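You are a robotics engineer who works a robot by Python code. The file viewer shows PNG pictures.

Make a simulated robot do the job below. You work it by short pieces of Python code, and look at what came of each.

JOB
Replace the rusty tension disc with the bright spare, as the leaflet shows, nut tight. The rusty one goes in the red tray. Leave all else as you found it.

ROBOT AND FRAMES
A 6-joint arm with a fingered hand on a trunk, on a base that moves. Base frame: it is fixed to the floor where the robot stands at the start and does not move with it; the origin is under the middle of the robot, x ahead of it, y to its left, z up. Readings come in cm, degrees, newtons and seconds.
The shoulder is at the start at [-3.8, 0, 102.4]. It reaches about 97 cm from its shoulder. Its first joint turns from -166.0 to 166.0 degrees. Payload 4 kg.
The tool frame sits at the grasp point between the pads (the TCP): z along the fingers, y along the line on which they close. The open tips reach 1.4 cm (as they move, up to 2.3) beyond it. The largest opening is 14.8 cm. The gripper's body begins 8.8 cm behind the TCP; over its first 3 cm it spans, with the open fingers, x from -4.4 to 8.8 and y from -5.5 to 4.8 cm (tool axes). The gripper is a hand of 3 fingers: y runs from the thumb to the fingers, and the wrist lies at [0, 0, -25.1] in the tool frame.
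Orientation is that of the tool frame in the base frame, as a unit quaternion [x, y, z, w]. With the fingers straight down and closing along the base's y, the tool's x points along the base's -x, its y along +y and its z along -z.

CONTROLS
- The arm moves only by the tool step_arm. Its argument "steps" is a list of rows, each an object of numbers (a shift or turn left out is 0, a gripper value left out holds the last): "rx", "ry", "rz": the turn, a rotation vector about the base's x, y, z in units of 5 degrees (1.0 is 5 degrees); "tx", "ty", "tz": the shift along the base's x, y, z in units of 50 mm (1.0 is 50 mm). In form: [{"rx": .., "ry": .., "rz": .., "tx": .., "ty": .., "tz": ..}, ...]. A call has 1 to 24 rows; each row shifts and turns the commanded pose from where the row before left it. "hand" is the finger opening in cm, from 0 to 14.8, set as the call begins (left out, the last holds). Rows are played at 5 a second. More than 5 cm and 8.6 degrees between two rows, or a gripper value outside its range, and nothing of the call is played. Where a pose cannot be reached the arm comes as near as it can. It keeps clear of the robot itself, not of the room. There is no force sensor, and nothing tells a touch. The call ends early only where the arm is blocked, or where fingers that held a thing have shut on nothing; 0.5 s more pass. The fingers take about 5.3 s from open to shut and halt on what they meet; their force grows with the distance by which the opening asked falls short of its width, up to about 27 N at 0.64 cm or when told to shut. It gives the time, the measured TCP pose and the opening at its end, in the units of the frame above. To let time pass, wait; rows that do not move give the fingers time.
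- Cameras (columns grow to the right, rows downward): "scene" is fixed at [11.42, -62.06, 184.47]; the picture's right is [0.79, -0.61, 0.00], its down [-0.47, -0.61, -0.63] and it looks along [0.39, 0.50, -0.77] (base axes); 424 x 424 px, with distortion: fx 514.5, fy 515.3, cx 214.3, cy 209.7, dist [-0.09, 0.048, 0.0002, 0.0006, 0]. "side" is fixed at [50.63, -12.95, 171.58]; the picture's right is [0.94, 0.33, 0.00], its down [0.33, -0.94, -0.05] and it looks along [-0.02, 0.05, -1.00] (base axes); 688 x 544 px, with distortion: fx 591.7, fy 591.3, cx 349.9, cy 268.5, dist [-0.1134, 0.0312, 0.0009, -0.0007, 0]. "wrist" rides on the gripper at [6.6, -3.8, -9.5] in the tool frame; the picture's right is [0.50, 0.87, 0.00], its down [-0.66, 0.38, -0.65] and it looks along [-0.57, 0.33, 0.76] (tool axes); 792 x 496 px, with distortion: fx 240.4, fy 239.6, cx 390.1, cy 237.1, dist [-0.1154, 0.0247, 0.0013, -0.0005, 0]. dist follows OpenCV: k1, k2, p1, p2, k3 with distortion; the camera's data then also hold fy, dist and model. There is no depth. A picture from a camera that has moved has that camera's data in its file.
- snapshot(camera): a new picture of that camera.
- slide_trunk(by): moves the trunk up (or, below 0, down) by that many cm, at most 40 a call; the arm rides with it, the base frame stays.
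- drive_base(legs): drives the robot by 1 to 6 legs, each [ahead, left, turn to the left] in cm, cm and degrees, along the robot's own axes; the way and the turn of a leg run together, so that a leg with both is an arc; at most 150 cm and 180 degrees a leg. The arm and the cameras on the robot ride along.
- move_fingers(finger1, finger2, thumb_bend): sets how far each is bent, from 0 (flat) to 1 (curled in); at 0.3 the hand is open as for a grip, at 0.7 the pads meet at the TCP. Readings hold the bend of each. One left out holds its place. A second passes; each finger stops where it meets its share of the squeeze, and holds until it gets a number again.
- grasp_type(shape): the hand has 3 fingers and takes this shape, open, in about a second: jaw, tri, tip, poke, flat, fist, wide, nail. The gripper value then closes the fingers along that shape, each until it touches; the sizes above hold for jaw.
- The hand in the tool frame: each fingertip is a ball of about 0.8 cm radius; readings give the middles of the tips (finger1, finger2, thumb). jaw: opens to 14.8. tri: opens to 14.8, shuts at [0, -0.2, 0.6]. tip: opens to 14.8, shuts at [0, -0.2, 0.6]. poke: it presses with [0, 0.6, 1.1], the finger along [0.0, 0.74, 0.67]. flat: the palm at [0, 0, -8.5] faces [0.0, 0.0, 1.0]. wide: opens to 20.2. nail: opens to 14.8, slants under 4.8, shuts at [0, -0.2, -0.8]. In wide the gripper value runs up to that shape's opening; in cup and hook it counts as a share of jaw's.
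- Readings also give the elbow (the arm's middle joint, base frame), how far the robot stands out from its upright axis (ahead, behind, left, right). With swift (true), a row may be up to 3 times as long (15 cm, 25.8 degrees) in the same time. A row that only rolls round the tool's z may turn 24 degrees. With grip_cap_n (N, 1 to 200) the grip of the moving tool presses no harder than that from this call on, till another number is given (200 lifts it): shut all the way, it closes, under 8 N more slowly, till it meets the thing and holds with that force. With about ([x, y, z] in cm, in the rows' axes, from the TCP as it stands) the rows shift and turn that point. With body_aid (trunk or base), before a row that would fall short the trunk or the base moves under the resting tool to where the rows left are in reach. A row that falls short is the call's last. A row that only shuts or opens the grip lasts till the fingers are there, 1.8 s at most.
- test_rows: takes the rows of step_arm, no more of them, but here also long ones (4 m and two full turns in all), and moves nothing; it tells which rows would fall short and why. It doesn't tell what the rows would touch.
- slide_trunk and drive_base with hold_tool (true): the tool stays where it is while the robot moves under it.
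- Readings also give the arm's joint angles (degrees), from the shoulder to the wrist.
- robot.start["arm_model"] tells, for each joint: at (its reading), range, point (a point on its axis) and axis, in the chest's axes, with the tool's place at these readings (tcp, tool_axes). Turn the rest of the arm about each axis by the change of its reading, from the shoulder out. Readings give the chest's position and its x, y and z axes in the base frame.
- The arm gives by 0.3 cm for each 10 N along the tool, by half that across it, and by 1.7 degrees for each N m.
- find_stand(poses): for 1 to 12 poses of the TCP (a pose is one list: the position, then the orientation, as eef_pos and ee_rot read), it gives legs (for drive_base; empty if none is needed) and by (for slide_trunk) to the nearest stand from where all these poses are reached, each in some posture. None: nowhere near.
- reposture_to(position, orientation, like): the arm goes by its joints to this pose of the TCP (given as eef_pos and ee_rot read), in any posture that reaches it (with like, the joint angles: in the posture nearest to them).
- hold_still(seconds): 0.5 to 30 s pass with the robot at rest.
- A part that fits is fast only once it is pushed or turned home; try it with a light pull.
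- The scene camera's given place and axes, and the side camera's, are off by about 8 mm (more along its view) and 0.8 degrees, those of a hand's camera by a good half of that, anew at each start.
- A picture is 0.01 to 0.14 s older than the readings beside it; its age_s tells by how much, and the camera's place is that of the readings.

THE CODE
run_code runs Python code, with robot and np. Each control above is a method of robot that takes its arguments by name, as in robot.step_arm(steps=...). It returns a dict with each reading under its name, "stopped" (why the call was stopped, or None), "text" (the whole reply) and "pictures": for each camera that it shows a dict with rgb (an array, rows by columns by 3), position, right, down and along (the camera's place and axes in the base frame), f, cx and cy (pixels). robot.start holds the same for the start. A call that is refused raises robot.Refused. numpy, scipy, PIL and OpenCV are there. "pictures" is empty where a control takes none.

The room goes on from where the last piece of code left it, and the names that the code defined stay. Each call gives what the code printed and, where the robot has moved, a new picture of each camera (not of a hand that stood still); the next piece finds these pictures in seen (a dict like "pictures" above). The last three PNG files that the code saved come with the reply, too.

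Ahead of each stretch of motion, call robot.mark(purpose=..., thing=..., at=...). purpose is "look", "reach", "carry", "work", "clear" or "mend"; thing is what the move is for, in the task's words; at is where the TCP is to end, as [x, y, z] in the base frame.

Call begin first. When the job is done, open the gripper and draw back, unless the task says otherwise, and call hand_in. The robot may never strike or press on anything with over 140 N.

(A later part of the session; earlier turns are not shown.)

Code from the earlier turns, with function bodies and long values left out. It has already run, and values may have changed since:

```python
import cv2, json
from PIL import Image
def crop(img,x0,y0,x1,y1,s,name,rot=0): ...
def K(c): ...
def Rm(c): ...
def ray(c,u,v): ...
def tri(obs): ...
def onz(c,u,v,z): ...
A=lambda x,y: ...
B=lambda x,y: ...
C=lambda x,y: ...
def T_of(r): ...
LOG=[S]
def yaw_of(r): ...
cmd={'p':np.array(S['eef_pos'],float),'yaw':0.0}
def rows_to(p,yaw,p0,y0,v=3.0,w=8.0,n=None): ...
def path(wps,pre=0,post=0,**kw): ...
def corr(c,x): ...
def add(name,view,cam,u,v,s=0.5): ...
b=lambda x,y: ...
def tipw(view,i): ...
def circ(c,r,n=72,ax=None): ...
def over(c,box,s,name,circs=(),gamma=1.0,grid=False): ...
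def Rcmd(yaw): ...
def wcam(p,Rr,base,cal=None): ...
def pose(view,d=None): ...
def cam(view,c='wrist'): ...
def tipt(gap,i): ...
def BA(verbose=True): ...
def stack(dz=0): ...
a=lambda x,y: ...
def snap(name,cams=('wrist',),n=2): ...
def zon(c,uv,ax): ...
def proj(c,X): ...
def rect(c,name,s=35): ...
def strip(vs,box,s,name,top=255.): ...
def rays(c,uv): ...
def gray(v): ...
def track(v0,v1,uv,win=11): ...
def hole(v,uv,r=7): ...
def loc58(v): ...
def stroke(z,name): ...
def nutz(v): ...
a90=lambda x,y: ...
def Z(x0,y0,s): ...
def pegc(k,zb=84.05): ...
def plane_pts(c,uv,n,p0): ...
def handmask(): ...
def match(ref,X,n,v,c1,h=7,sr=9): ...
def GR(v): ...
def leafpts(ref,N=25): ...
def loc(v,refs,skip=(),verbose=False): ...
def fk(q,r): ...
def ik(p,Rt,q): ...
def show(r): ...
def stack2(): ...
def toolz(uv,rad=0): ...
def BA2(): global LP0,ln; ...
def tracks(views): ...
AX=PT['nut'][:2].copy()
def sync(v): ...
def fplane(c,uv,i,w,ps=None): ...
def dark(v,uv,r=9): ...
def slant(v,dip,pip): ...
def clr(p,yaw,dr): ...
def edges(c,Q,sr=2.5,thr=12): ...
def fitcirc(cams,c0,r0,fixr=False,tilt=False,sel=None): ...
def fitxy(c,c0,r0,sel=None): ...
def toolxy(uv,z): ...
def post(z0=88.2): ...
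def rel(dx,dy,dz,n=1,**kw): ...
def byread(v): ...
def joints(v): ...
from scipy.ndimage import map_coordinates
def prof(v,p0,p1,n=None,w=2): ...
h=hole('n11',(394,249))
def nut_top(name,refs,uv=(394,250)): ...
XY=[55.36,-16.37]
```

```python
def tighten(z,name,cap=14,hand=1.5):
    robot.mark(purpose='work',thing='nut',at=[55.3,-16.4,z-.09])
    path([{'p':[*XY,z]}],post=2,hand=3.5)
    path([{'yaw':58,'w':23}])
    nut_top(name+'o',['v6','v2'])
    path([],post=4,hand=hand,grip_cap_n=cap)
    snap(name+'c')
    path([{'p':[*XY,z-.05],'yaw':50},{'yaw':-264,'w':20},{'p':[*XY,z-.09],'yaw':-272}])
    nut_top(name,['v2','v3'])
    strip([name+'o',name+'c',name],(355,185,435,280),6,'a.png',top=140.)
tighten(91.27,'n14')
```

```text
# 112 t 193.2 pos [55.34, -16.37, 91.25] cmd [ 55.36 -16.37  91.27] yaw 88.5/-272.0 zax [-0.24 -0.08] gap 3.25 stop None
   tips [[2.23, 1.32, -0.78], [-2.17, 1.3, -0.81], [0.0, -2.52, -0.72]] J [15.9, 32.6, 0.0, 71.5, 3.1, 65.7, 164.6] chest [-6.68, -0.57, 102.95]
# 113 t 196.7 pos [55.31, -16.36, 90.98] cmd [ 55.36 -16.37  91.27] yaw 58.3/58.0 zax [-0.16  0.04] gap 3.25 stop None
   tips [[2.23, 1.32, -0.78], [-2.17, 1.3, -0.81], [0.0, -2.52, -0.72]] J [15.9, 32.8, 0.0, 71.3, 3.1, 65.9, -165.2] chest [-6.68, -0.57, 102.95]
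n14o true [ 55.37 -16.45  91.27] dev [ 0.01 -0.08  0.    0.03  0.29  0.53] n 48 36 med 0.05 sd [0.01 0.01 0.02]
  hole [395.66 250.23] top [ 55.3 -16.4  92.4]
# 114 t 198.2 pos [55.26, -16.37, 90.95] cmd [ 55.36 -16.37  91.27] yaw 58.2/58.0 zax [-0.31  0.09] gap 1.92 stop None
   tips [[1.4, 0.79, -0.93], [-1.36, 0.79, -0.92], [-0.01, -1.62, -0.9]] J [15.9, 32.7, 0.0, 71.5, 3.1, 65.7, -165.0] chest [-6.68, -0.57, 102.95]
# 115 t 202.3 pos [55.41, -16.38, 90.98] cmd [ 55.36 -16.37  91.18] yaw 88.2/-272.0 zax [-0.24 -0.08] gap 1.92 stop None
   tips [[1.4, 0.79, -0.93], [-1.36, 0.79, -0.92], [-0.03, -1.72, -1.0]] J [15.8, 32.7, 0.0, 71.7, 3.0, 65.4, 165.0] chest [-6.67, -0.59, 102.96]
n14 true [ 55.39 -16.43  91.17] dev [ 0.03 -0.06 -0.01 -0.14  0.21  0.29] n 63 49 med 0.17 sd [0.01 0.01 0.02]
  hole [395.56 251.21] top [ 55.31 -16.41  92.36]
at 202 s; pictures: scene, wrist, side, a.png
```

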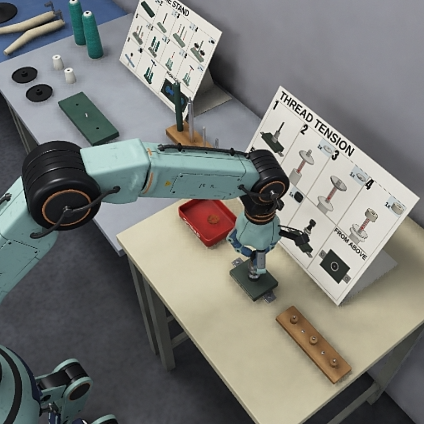

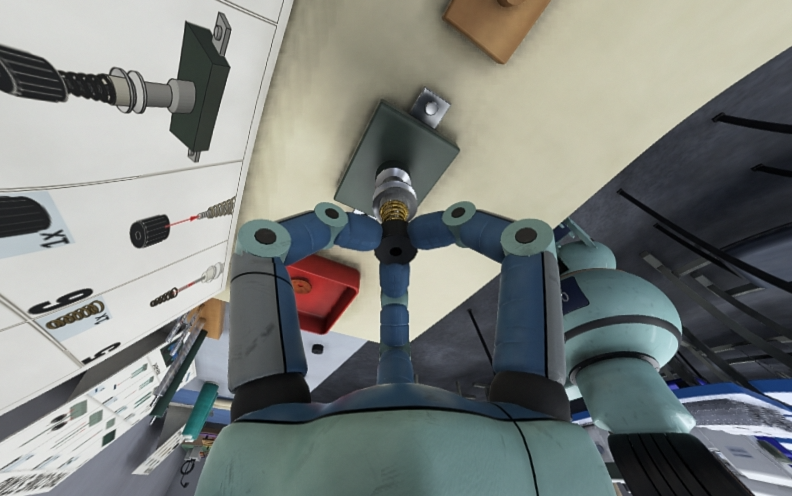

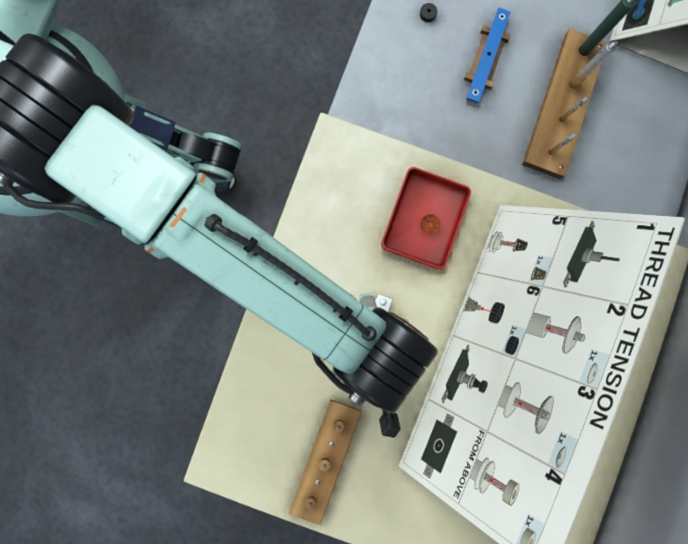

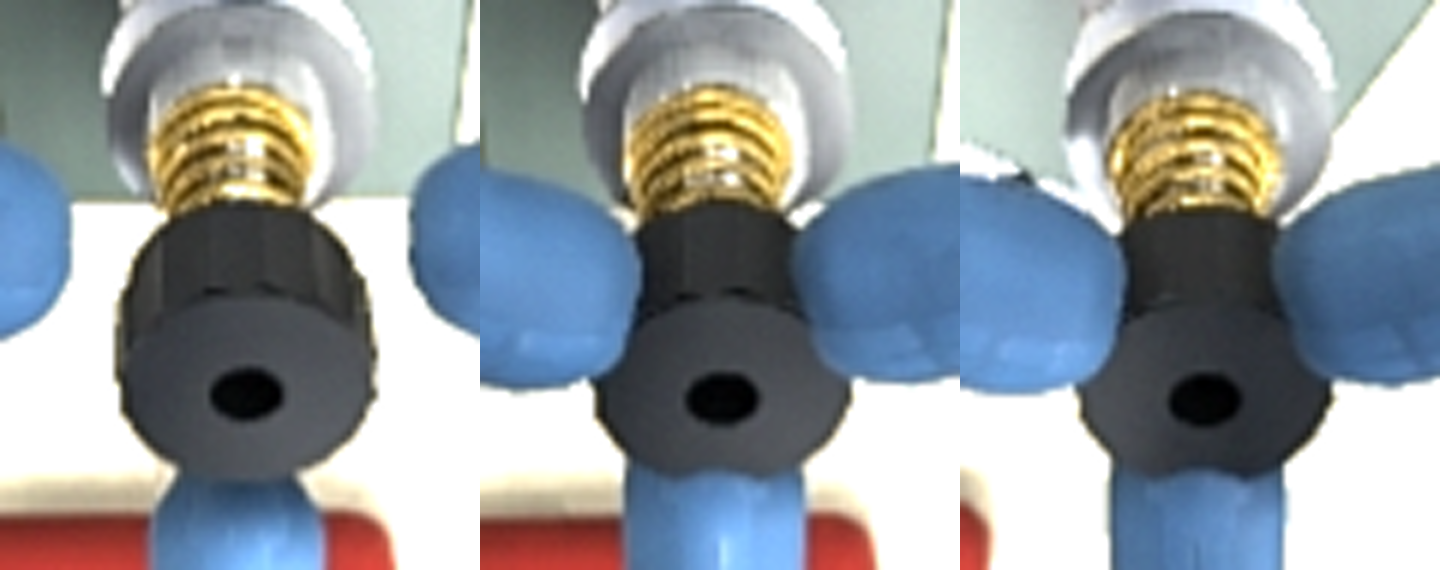

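```python
XY=[55.32,-16.35]
tighten(91.22,'n15')
```

```text
# 116 t 203.8 pos [55.33, -16.27, 91.18] cmd [ 55.32 -16.35  91.22] yaw 88.4/-272.0 zax [-0.24 -0.08] gap 3.35 stop None
   tips [[2.2, 1.36, -0.81], [-2.18, 1.32, -0.77], [-0.03, -2.66, -0.85]] J [15.8, 32.4, 0.0, 71.8, 3.0, 65.5, 164.8] chest [-6.68, -0.57, 102.95]
# 117 t 207.3 pos [55.37, -16.46, 91.08] cmd [ 55.32 -16.35  91.22] yaw 58.6/58.0 zax [-0.2  -0.11] gap 3.35 stop None
   tips [[2.2, 1.36, -0.81], [-2.18, 1.32, -0.77], [-0.03, -2.66, -0.85]] J [15.8, 32.5, 0.0, 71.6, 3.0, 65.7, -165.4] chest [-6.68, -0.56, 102.95]
n15o true [ 55.31 -16.5   91.41] dev [-0.01 -0.15  0.19 -0.09  0.33  0.49] n 47 35 med 0.05 sd [0.01 0.01 0.02]
  hole [394.18 248.28] top [ 55.31 -16.4   92.33]
# 118 t 209.2 pos [55.3, -16.45, 91.06] cmd [ 55.32 -16.35  91.22] yaw 58.3/58.0 zax [-0.14 -0.21] gap 1.88 stop None
   tips [[1.41, 0.77, -0.99], [-1.38, 0.82, -0.95], [-0.04, -1.75, -0.87]] J [15.8, 32.5, 0.0, 71.9, 2.9, 65.4, -165.1] chest [-6.68, -0.55, 102.95]
# 119 t 213.2 pos [55.39, -16.42, 90.93] cmd [ 55.32 -16.35  91.13] yaw 88.2/-272.0 zax [ 0.24 -0.25] gap 1.87 stop None
   tips [[1.41, 0.77, -0.99], [-1.38, 0.82, -0.95], [-0.04, -1.75, -0.87]] J [15.8, 32.3, 0.0, 72.4, 3.1, 64.7, 164.9] chest [-6.72, -0.57, 102.95]
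n15 true [ 55.27 -16.4   91.15] dev [-0.05 -0.05  0.02 -0.23 -0.26  1.  ] n 61 47 med 0.16 sd [0.01 0.01 0.02]
  hole [393.76 249.06] top [ 55.3  -16.41  92.27]
at 213 s; pictures: scene, wrist, side, a.png
```

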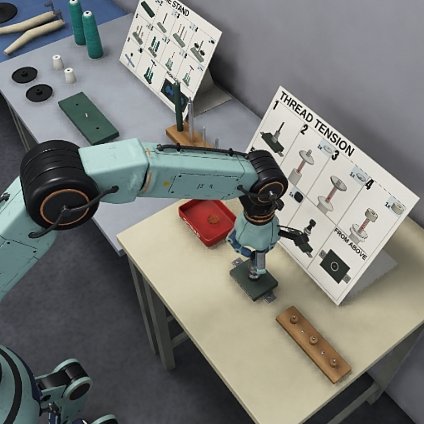

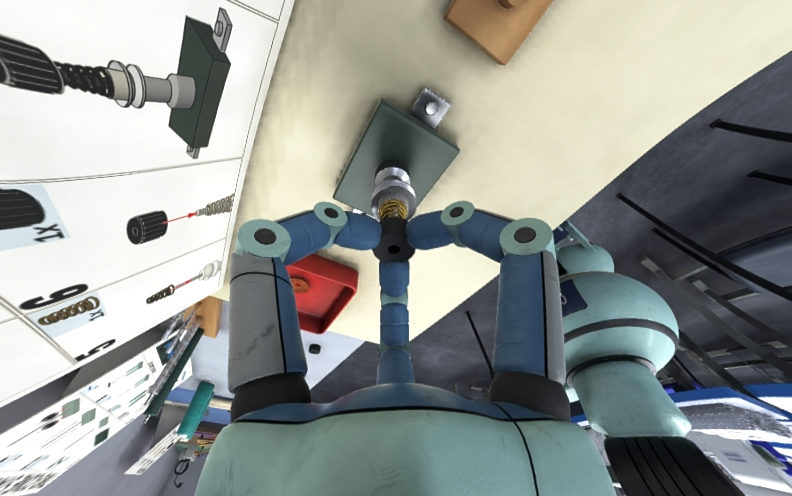

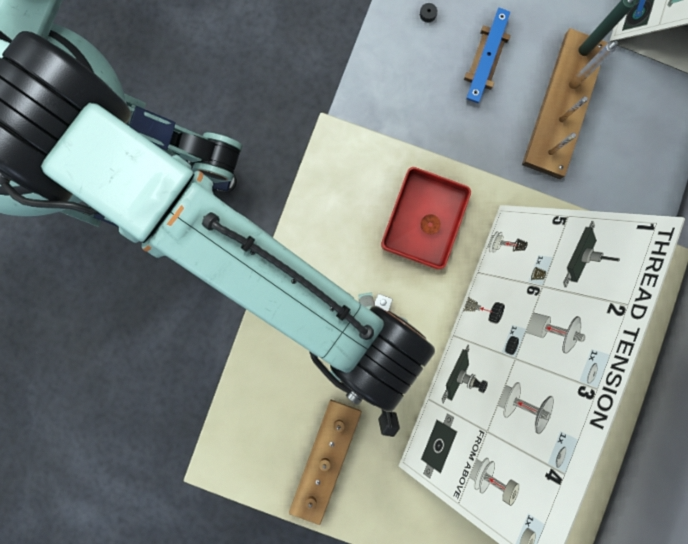

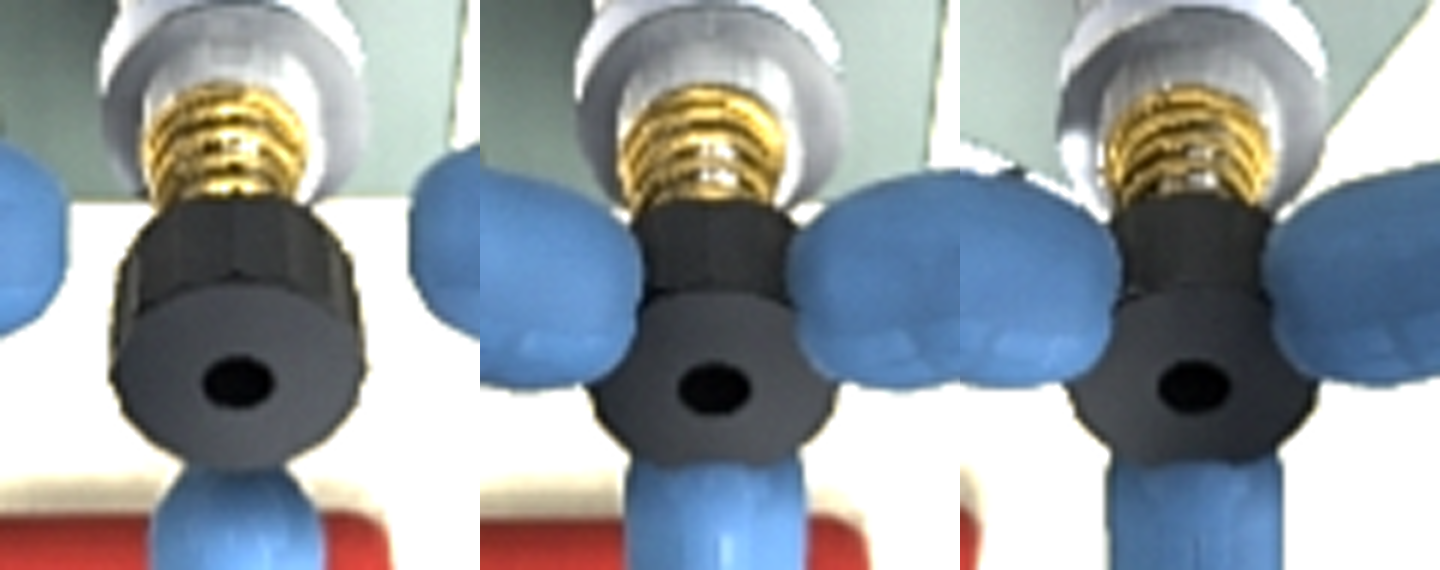

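```python
robot.mark(purpose='work',thing='nut',at=[55.3,-16.4,91.15])
path([{'p':[*XY,91.15]}],post=2,hand=3.5)
path([{'yaw':58,'w':23}])
snap('n16o',n=6);loc('n16o',['v6','v2']);print(zon(cam('n16o'),hole('n16o',(394,249)),(55.32,-16.40)))
path([],post=4,hand=1.2,grip_cap_n=200)
snap('n16c',n=6);loc('n16c',['v6','v2']);print(zon(cam('n16c'),hole('n16c',(394,249)),(55.32,-16.40)))
path([{'p':[*XY,91.12],'yaw':50},{'yaw':-80,'w':13}])
snap('n16',n=6);loc('n16',['s1','s3','s20','t4']);print(zon(cam('n16'),hole('n16',(394,249)),AX))
strip(['n16o','n16c','n16'],(355,195,435,280),6,'a.png',top=90.)
```

```text
# 120 t 214.7 pos [55.44, -16.4, 90.95] cmd [ 55.32 -16.35  91.15] yaw 88.5/-272.0 zax [ 0.32 -0.17] gap 3.5 stop None
   tips [[2.23, 1.31, -0.81], [-2.16, 1.32, -0.71], [-0.04, -2.48, -0.75]] J [15.8, 32.3, 0.0, 72.3, 3.1, 64.8, 164.7] chest [-6.68, -0.57, 102.95]
# 121 t 218.1 pos [55.29, -16.38, 91.2] cmd [ 55.32 -16.35  91.15] yaw 58.5/58.0 zax [-0.3  -0.17] gap 3.44 stop None
   tips [[2.23, 1.31, -0.81], [-2.16, 1.32, -0.71], [-0.04, -2.48, -0.75]] J [15.8, 32.7, 0.0, 71.6, 3.0, 65.7, -165.4] chest [-6.68, -0.57, 102.95]
n16o true [ 55.33 -16.47  91.28] dev [ 0.01 -0.12  0.13 -0.04  0.45 -0.  ] n 49 36 med 0.07 sd [0.01 0.01 0.02]
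[ 55.32 -16.4   92.25]
# 122 t 220.0 pos [55.26, -16.35, 91.16] cmd [ 55.32 -16.35  91.15] yaw 58.3/58.0 zax [-0.3  -0.17] gap 1.75 stop None
   tips [[1.47, 0.81, -1.0], [-1.4, 0.76, -0.77], [0.0, -1.54, -0.9]] J [15.8, 32.6, 0.0, 71.7, 3.0, 65.5, -165.0] chest [-6.68, -0.57, 102.95]
n16c true [ 55.29 -16.43  91.21] dev [-0.03 -0.08  0.06 -0.08  0.31  0.45] n 47 36 med 0.05 sd [0.01 0.01 0.02]
[ 55.31 -16.4   92.24]
# 123 t 222.7 pos [55.37, -16.45, 90.98] cmd [ 55.32 -16.35  91.12] yaw -79.4/-80.0 zax [ 0.09 -0.07] gap 1.75 stop None
   tips [[1.47, 0.81, -1.0], [-1.26, 0.79, -0.76], [0.0, -1.54, -0.9]] J [15.9, 32.5, 0.0, 72.0, 3.3, 65.0, -27.7] chest [-6.68, -0.57, 102.95]
n16 true [ 55.36 -16.35  91.13] dev [ 0.04 -0.    0.01 -0.05 -0.2   0.6 ] n 94 74 med 0.04 sd [0.01 0.01 0.04]
[ 55.33 -16.38  92.17]
at 223 s; pictures: scene, wrist, side, a.png
```

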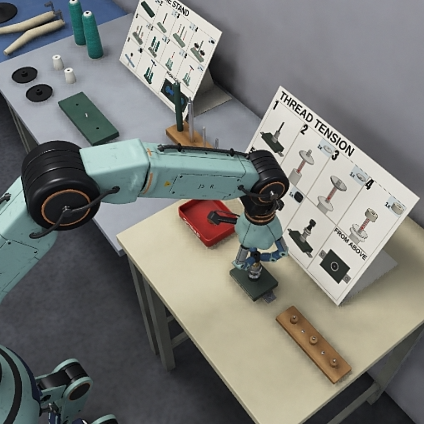

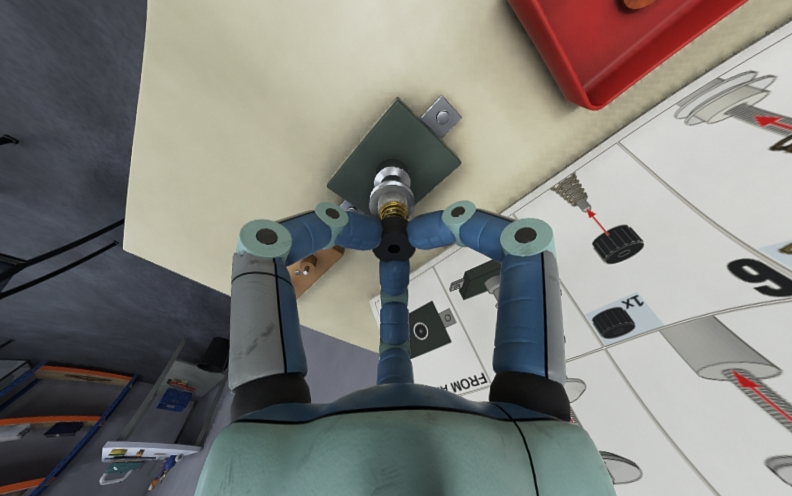

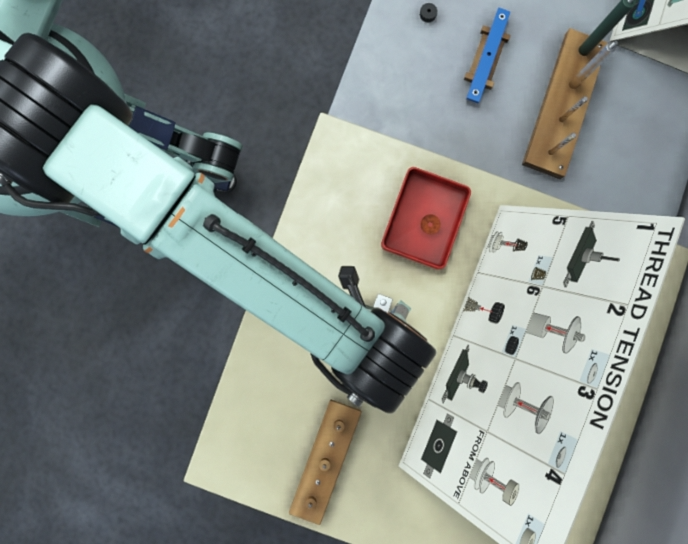

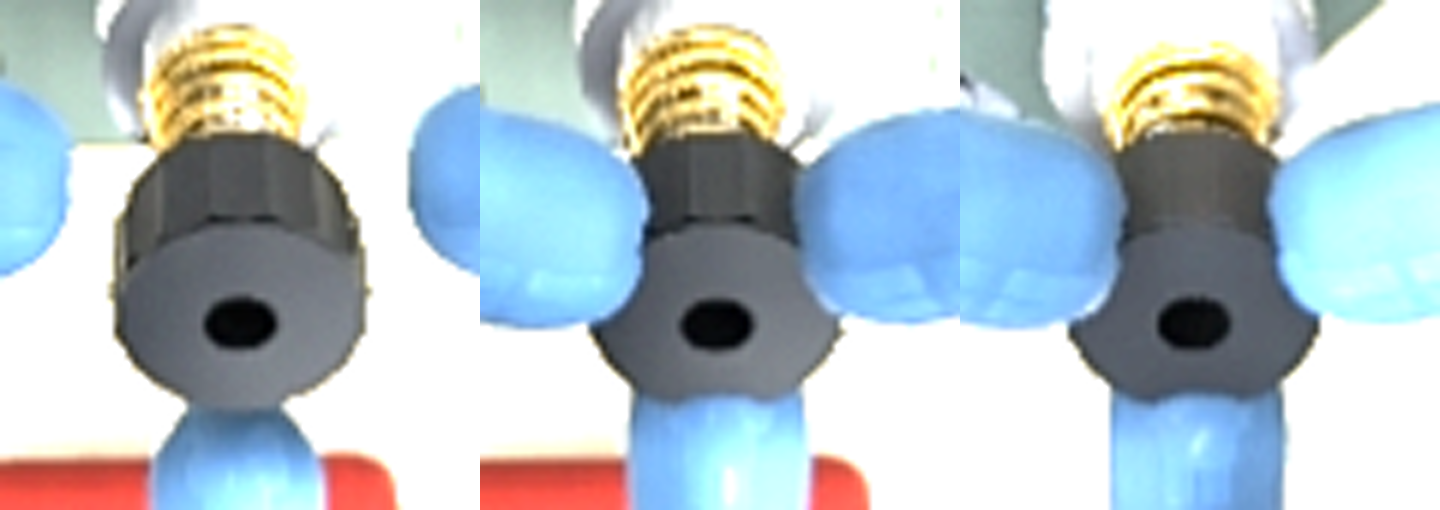

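```python
def ribs(v,uv=(394,249)):
    c=cam('tool');h=hole(v,uv);q=onz(c,*h,-1.03);g=gray(v).astype(float)
    a0=np.arctan2(-3.8,6.6);A=np.radians(np.arange(-50,50.1,.5));Z=np.arange(-0.15,1.5,.02)
    P=np.array([[q[0]+1.1*np.cos(a0+a),q[1]+1.1*np.sin(a0+a),q[2]+z] for z in Z for a in A]);U=proj(c,P)
    im=map_coordinates(g,[U[:,1],U[:,0]],order=3).reshape(len(Z),len(A))
    m=np.median(im[25:65,60:140]);return np.clip((im/m-.7)/.6,0,1)
def ribshow(vs,name='b.png'):
    out=[]
    for v in vs:
        im=cv2.resize((255*ribs(v)).astype('u1'),None,fx=5,fy=2,interpolation=cv2.INTER_CUBIC);im=cv2.cvtColor(im,cv2.COLOR_GRAY2RGB)
        for k in range(0,1005,100): cv2.line(im,(k+2,0),(k+2,8),(255,0,0),1)
        cv2.putText(im,v,(5,30),0,.8,(255,0,0),2);out.append(im)
    Image.fromarray(np.vstack(out)).save(name)
ribshow(['n15o','n15c','n15','n16o','n16c','n16'])
```

```text
at 223 s; pictures: b.png
```

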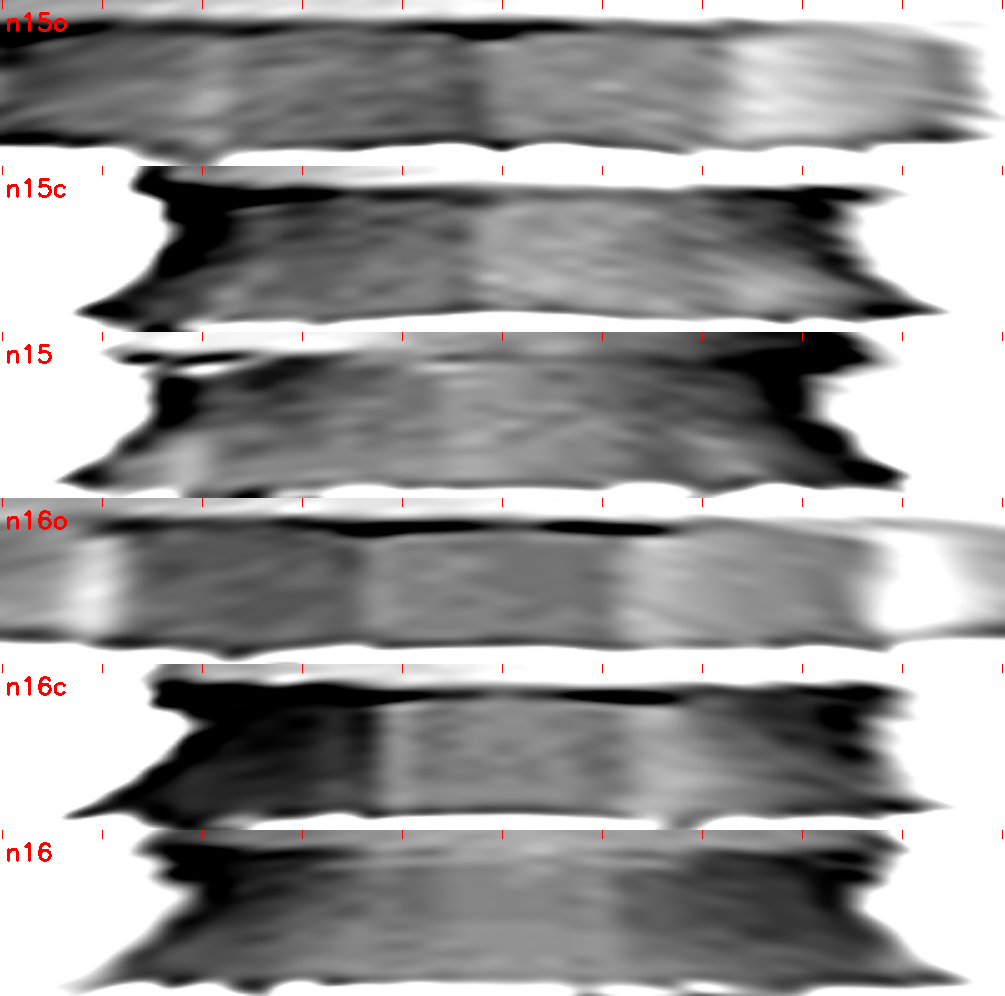

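```python
path([{'yaw':-144,'w':13}])
snap('n17',n=6);loc('n17',['v4']);print(zon(cam('n17'),hole('n17',(394,249)),AX), 'v4',zon(cam('v4'),hole('v4',(395,237)),AX))
strip(['n16c','n16','n17'],(355,195,435,280),6,'a.png',top=90.)
ribshow(['n16c','n16','n17'])
```

```text
# 124 t 224.1 pos [55.34, -16.49, 90.96] cmd [ 55.32 -16.35  91.12] yaw -143.7/-144.0 zax [0.29 0.22] gap 1.75 stop None
   tips [[1.47, 0.81, -1.0], [-1.44, 0.61, -0.79], [-0.07, -1.71, -0.9]] J [16.1, 32.5, 0.0, 72.1, 3.6, 64.9, 36.4] chest [-6.68, -0.61, 102.95]
n17 true [ 55.36 -16.4   91.09] dev [ 0.04 -0.05 -0.03  0.19 -0.27  1.48] n 18 14 med 0.09 sd [0.02 0.02 0.03]
[ 55.29 -16.36  92.19] v4 [ 55.32 -16.37  92.24]
at 224 s; pictures: scene, wrist, side, a.png, b.png
```

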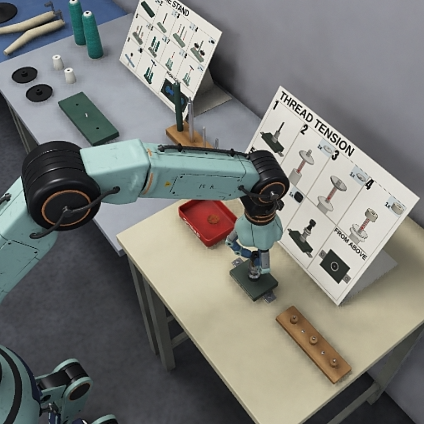

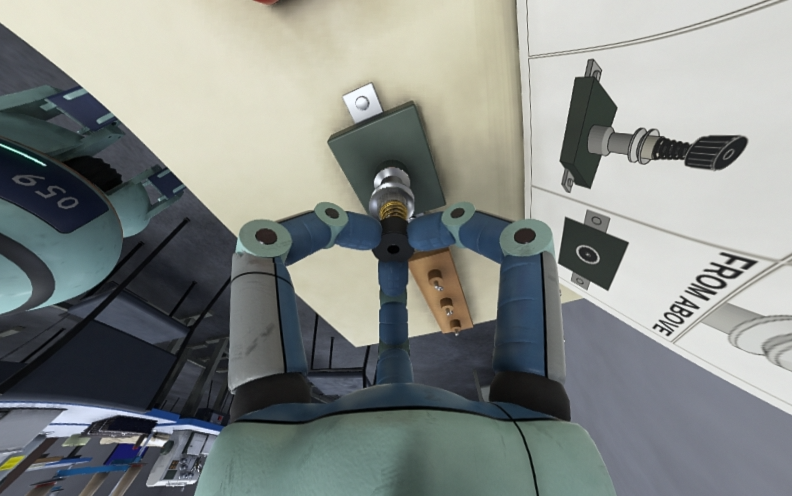

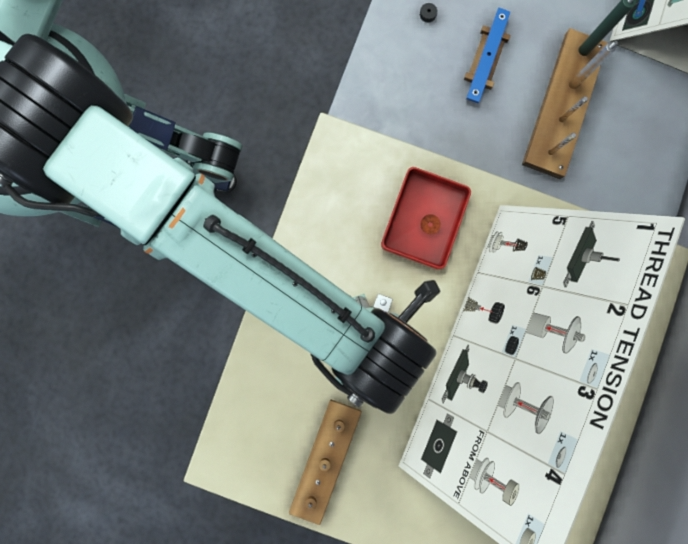

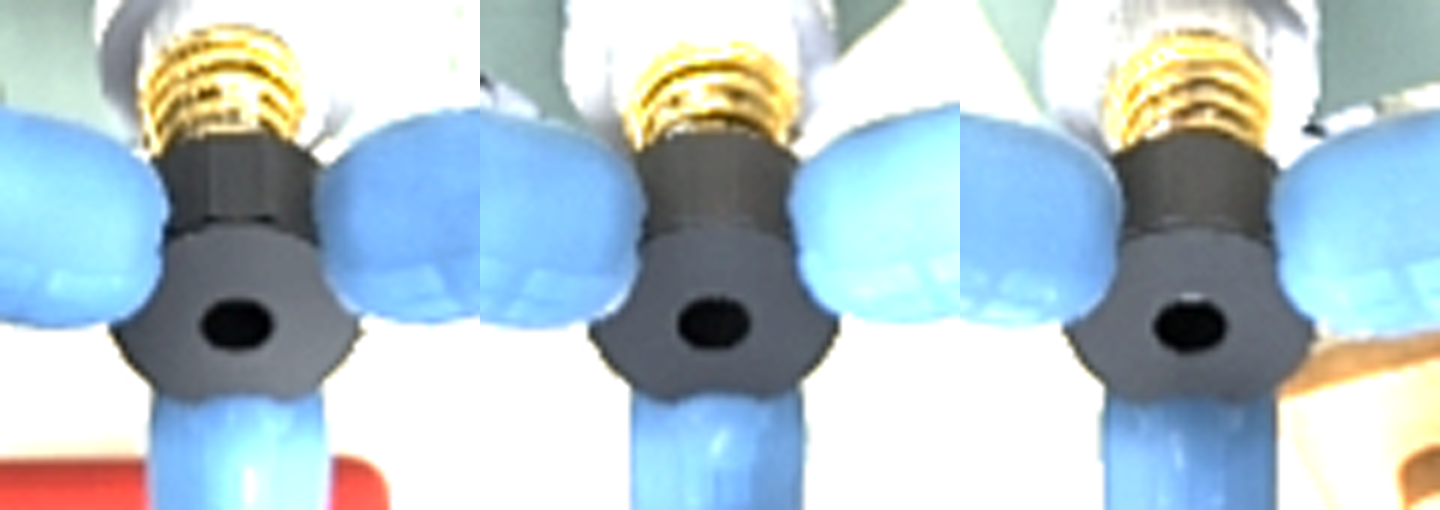

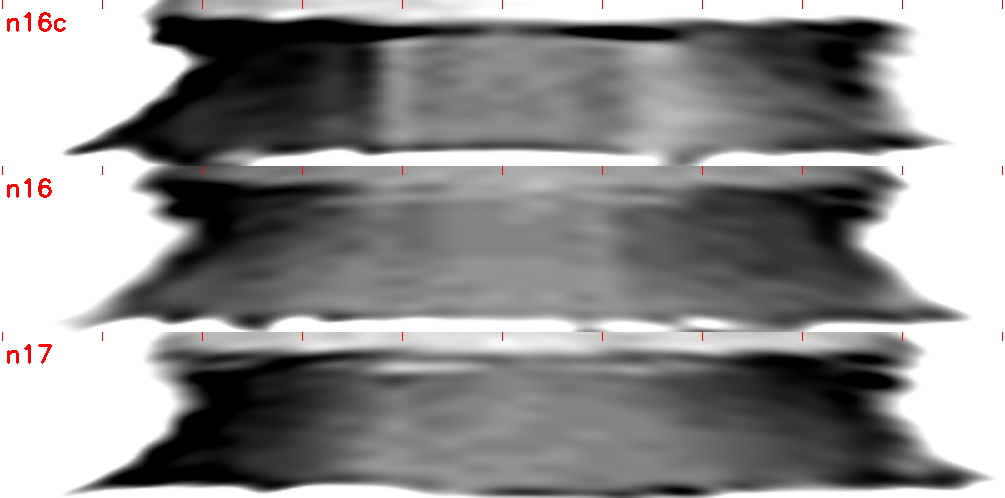

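```python
path([{'yaw':-259,'w':13}])
snap('n18',n=6);loc('n18',['v2','v3']);print(zon(cam('n18'),hole('n18',(394,249)),(55.32,-16.40)))
path([{'yaw':-272,'w':13}])
snap('n19',n=6);loc('n19',['v2','v3']);print(zon(cam('n19'),hole('n19',(394,249)),(55.32,-16.40)))
strip(['n15','n18','n19'],(355,195,435,280),6,'a.png',top=90.)
ribshow(['n15','n16c','n18','n19'])
```

```text
# 125 t 226.2 pos [55.37, -16.41, 90.87] cmd [ 55.32 -16.35  91.12] yaw 101.3/-259.0 zax [-0.07 -0.09] gap 1.69 stop None
   tips [[1.47, 0.81, -1.0], [-1.42, 0.74, -0.81], [-0.07, -1.71, -0.9]] J [15.9, 32.4, 0.0, 72.3, 3.1, 65.0, 151.7] chest [-6.67, -0.59, 102.95]
n18 true [ 55.21 -16.43  91.14] dev [-0.11 -0.08  0.02 -0.22 -0.09  1.63] n 24 12 med 0.23 sd [0.02 0.01 0.02]
[ 55.29 -16.43  92.22]
# 126 t 226.9 pos [55.38, -16.37, 90.87] cmd [ 55.32 -16.35  91.12] yaw 88.2/-272.0 zax [-0.25 -0.24] gap 1.69 stop None
   tips [[1.47, 0.81, -1.0], [-1.31, 0.84, -0.78], [-0.07, -1.71, -0.9]] J [15.8, 32.5, 0.0, 72.0, 2.9, 65.2, 165.1] chest [-6.69, -0.58, 102.95]
n19 true [ 55.25 -16.39  91.14] dev [-0.07 -0.04  0.02 -0.37  0.1   0.38] n 62 48 med 0.17 sd [0.01 0.01 0.02]
[ 55.31 -16.41  92.2 ]
at 227 s; pictures: scene, wrist, side, a.png, b.png
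```

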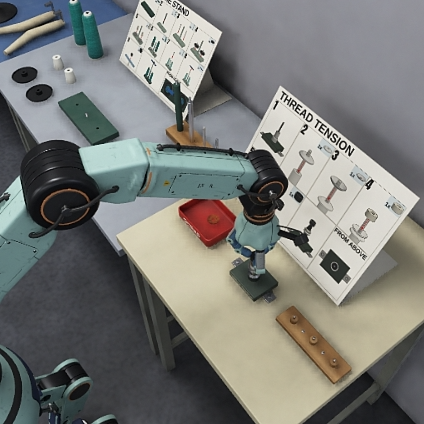

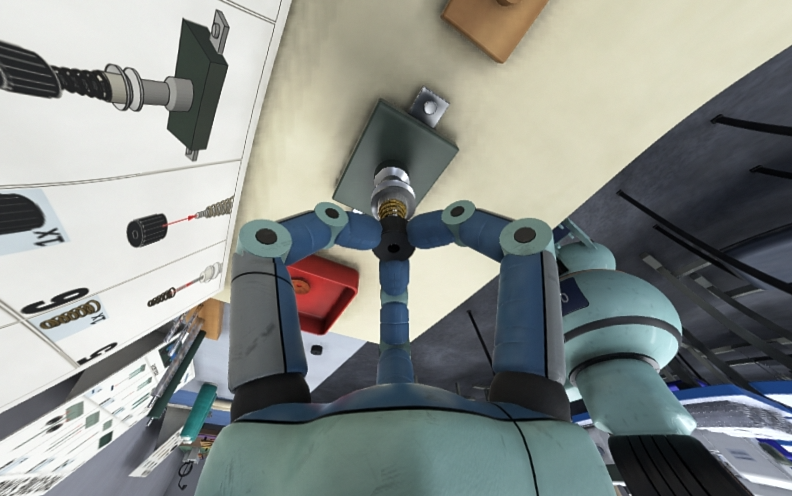

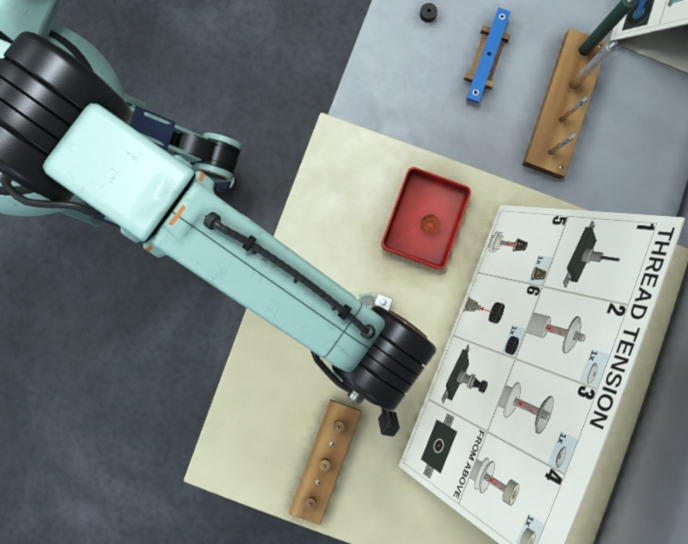

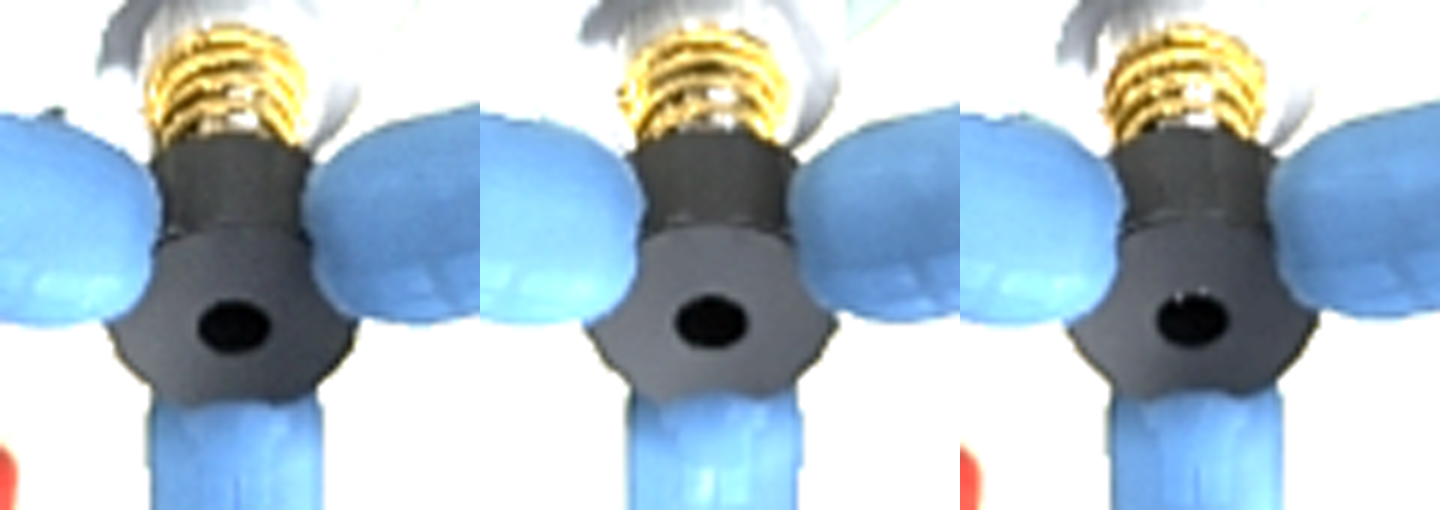

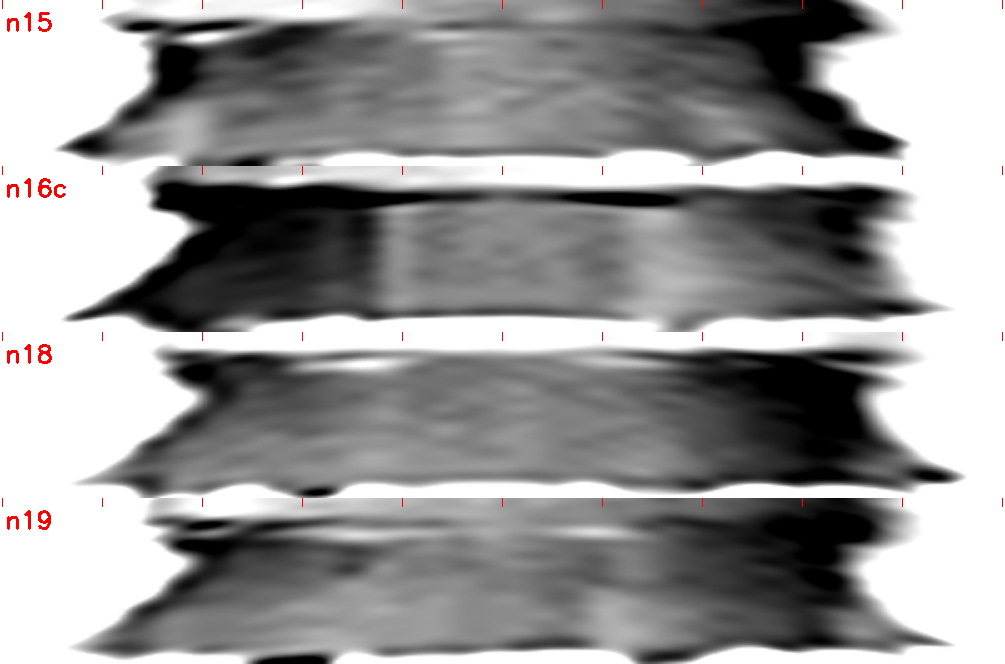

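```python
def tighten2(z,nm):
    robot.mark(purpose='work',thing='nut',at=[55.3,-16.4,z-.05])
    path([{'p':[*XY,z]}],post=2,hand=3.5)
    path([{'yaw':58,'w':23}])
    snap(nm+'o',n=6);loc(nm+'o',['v6','v2']);print('TOP58',zon(cam(nm+'o'),hole(nm+'o',(394,249)),(55.32,-16.40)))
    path([],post=4,hand=1.2,grip_cap_n=200)
    snap(nm+'c',n=6)
    path([{'p':[*XY,z-.05],'yaw':50},{'yaw':-259,'w':18}])
    snap(nm+'a',n=6);loc(nm+'a',['v2','v3']);print(zon(cam(nm+'a'),hole(nm+'a',(394,249)),(55.32,-16.40)))
    if LOG[-1]['stopped']: return
    path([{'yaw':-272,'w':13}])
    snap(nm,n=6);loc(nm,['v2','v3']);print('TOP272',zon(cam(nm),hole(nm,(394,249)),(55.32,-16.40)))
    strip([nm+'o',nm+'a',nm],(355,185,435,280),6,'a.png',top=130.)
    ribshow([nm+'o',nm+'c',nm+'a',nm])
tighten2(91.08,'n20')
```

```text
# 127 t 228.4 pos [55.33, -16.32, 91.12] cmd [ 55.32 -16.35  91.08] yaw 88.4/-272.0 zax [-0.17 -0.32] gap 3.47 stop None
   tips [[2.23, 1.3, -0.73], [-2.13, 1.25, -0.81], [-0.02, -2.56, -0.82]] J [15.8, 32.5, 0.0, 71.9, 2.9, 65.2, 164.8] chest [-6.68, -0.57, 102.95]
# 128 t 231.9 pos [55.31, -16.38, 90.96] cmd [ 55.32 -16.35  91.08] yaw 58.4/58.0 zax [-0.5  -0.28] gap 3.47 stop None
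   tips [[2.23, 1.3, -0.73], [-2.13, 1.25, -0.81], [-0.02, -2.56, -0.82]] J [15.7, 32.7, 0.0, 71.7, 2.9, 65.5, -165.1] chest [-6.68, -0.57, 102.95]
n20o true [ 55.33 -16.44  91.16] dev [ 0.01 -0.09  0.08 -0.15  0.44  0.61] n 48 36 med 0.07 sd [0.01 0.01 0.02]
TOP58 [ 55.32 -16.4   92.15]
# 129 t 233.8 pos [55.28, -16.39, 90.96] cmd [ 55.32 -16.35  91.08] yaw 58.3/58.0 zax [-0.4  -0.22] gap 1.92 stop None
   tips [[1.38, 0.82, -0.98], [-1.27, 0.8, -0.92], [-0.03, -1.71, -0.98]] J [15.7, 32.7, 0.0, 71.7, 2.8, 65.5, -165.0] chest [-6.68, -0.56, 102.95]
# 130 t 238.1 pos [55.62, -17.09, 90.94] cmd [ 55.32 -16.35  91.03] yaw 101.3/-259.0 zax [0.07 0.09] gap 0.83 stop None
   tips [[1.02, -0.5, -1.22], [0.37, 1.43, -1.23], [-0.01, -1.55, -0.88]] J [16.3, 32.9, 0.0, 71.4, 3.3, 65.1, 151.1] chest [-6.63, -0.73, 103.02]
n20a true [ 55.55 -17.09  91.  ] dev [ 0.23 -0.74 -0.03 -0.09 -0.16  0.49] n 30 21 med 0.26 sd [0.02 0.01 0.02]
[ 55.29 -16.43  92.19]
# 131 t 238.7 pos [55.19, -16.82, 91.02] cmd [ 55.32 -16.35  91.03] yaw 88.2/-272.0 zax [-0.16  0.16] gap 1.17 stop None
   tips [[1.22, 0.44, -0.84], [-0.22, 1.6, -1.12], [0.02, -1.76, -0.76]] J [16.2, 32.5, 0.0, 72.0, 3.3, 65.1, 164.4] chest [-6.81, -0.78, 102.88]
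n20 true [ 55.21 -16.83  91.17] dev [-0.11 -0.48  0.14 -0.09  0.13  0.99] n 63 49 med 0.14 sd [0.01 0.01 0.02]
TOP272 [ 55.28 -16.42  92.17]
at 239 s; pictures: scene, wrist, side, a.png, b.png
```

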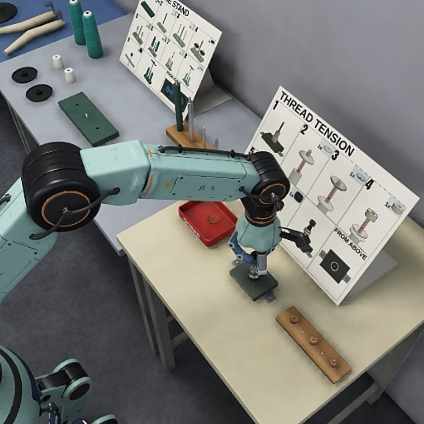

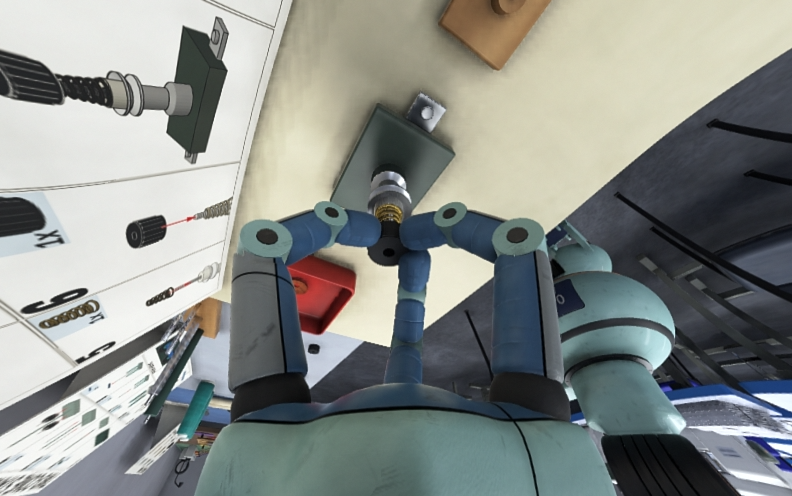

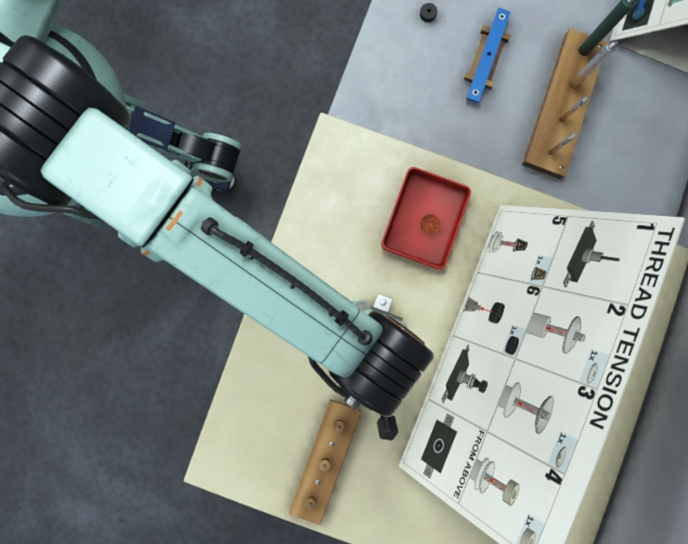

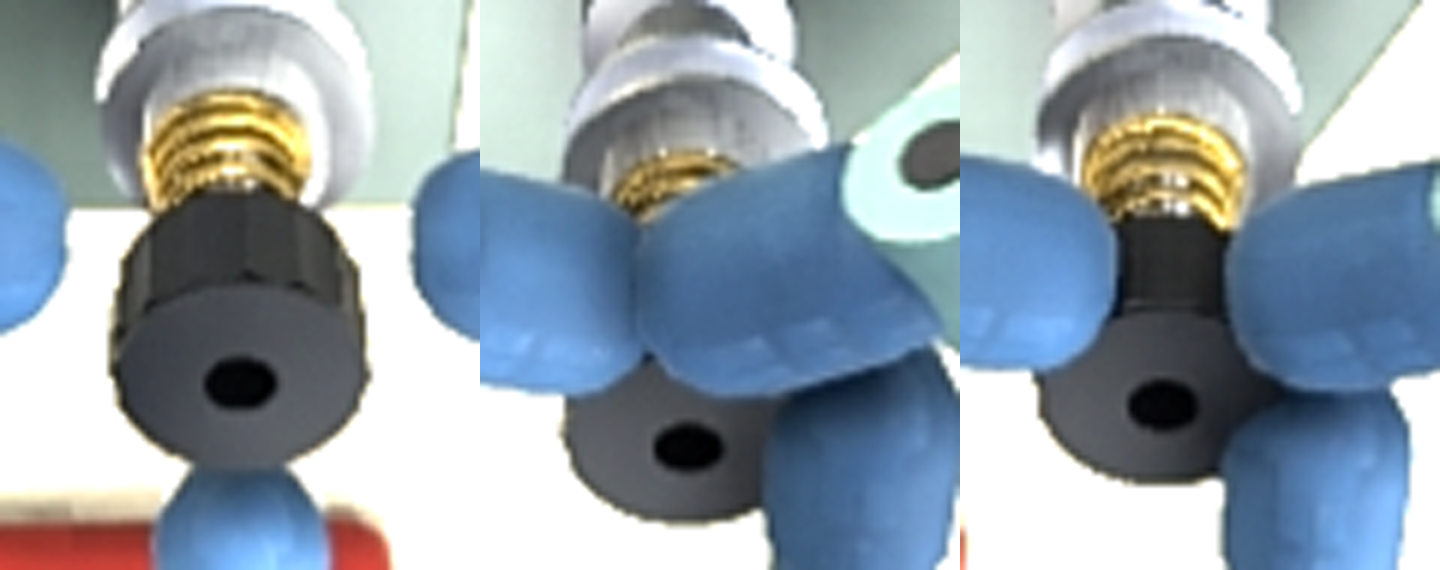

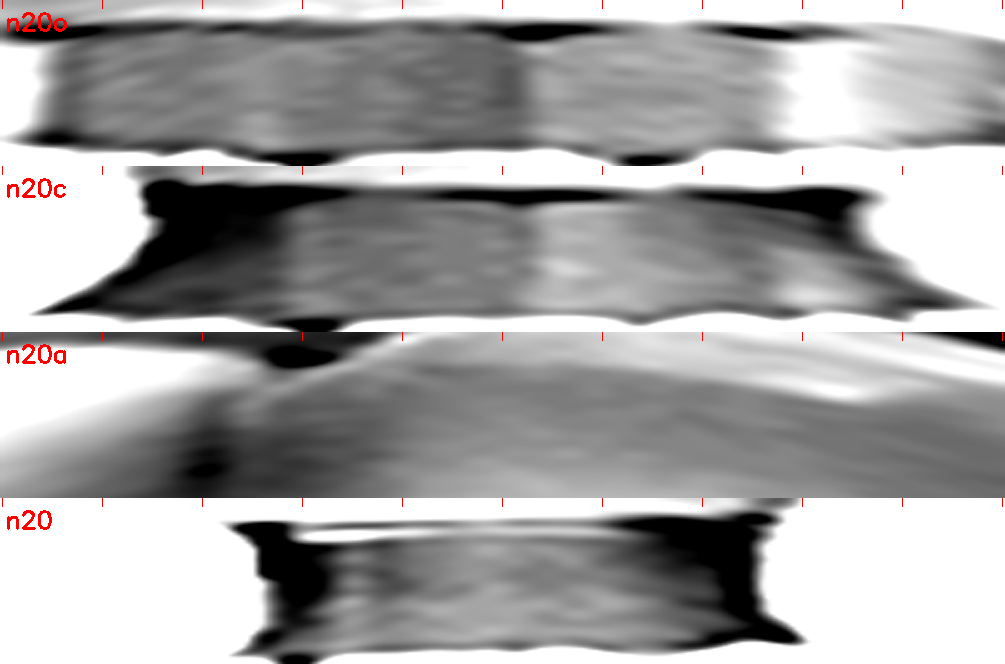

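```python
robot.mark(purpose='clear',thing='nut',at=[55.3,-16.4,91.1])
path([],post=4,hand=4.2)
snap('n21',n=6);loc('n21',['v2','v3']);print('TOP272',zon(cam('n21'),hole('n21',(394,249)),(55.32,-16.40)))
strip(['v2','n19','n21'],(350,150,440,280),5.5,'a.png',top=220.)
ribshow(['n19','n20o','n20','n21'])
```

```text
# 132 t 240.3 pos [55.42, -16.24, 91.01] cmd [ 55.32 -16.35  91.03] yaw 88.4/-272.0 zax [0. 0.] gap 4.19 stop None
   tips [[2.52, 1.35, -0.81], [-2.55, 1.44, -0.83], [-0.05, -2.88, -0.87]] J [15.8, 32.5, 0.0, 72.1, 3.2, 65.1, 164.7] chest [-6.81, -0.51, 102.96]
n21 true [ 55.34 -16.32  91.15] dev [ 0.02  0.03  0.12 -0.05  0.01  0.43] n 61 47 med 0.15 sd [0.01 0.01 0.02]
TOP272 [ 55.31 -16.41  92.17]
at 240 s; pictures: scene, wrist, side, a.png, b.png
```

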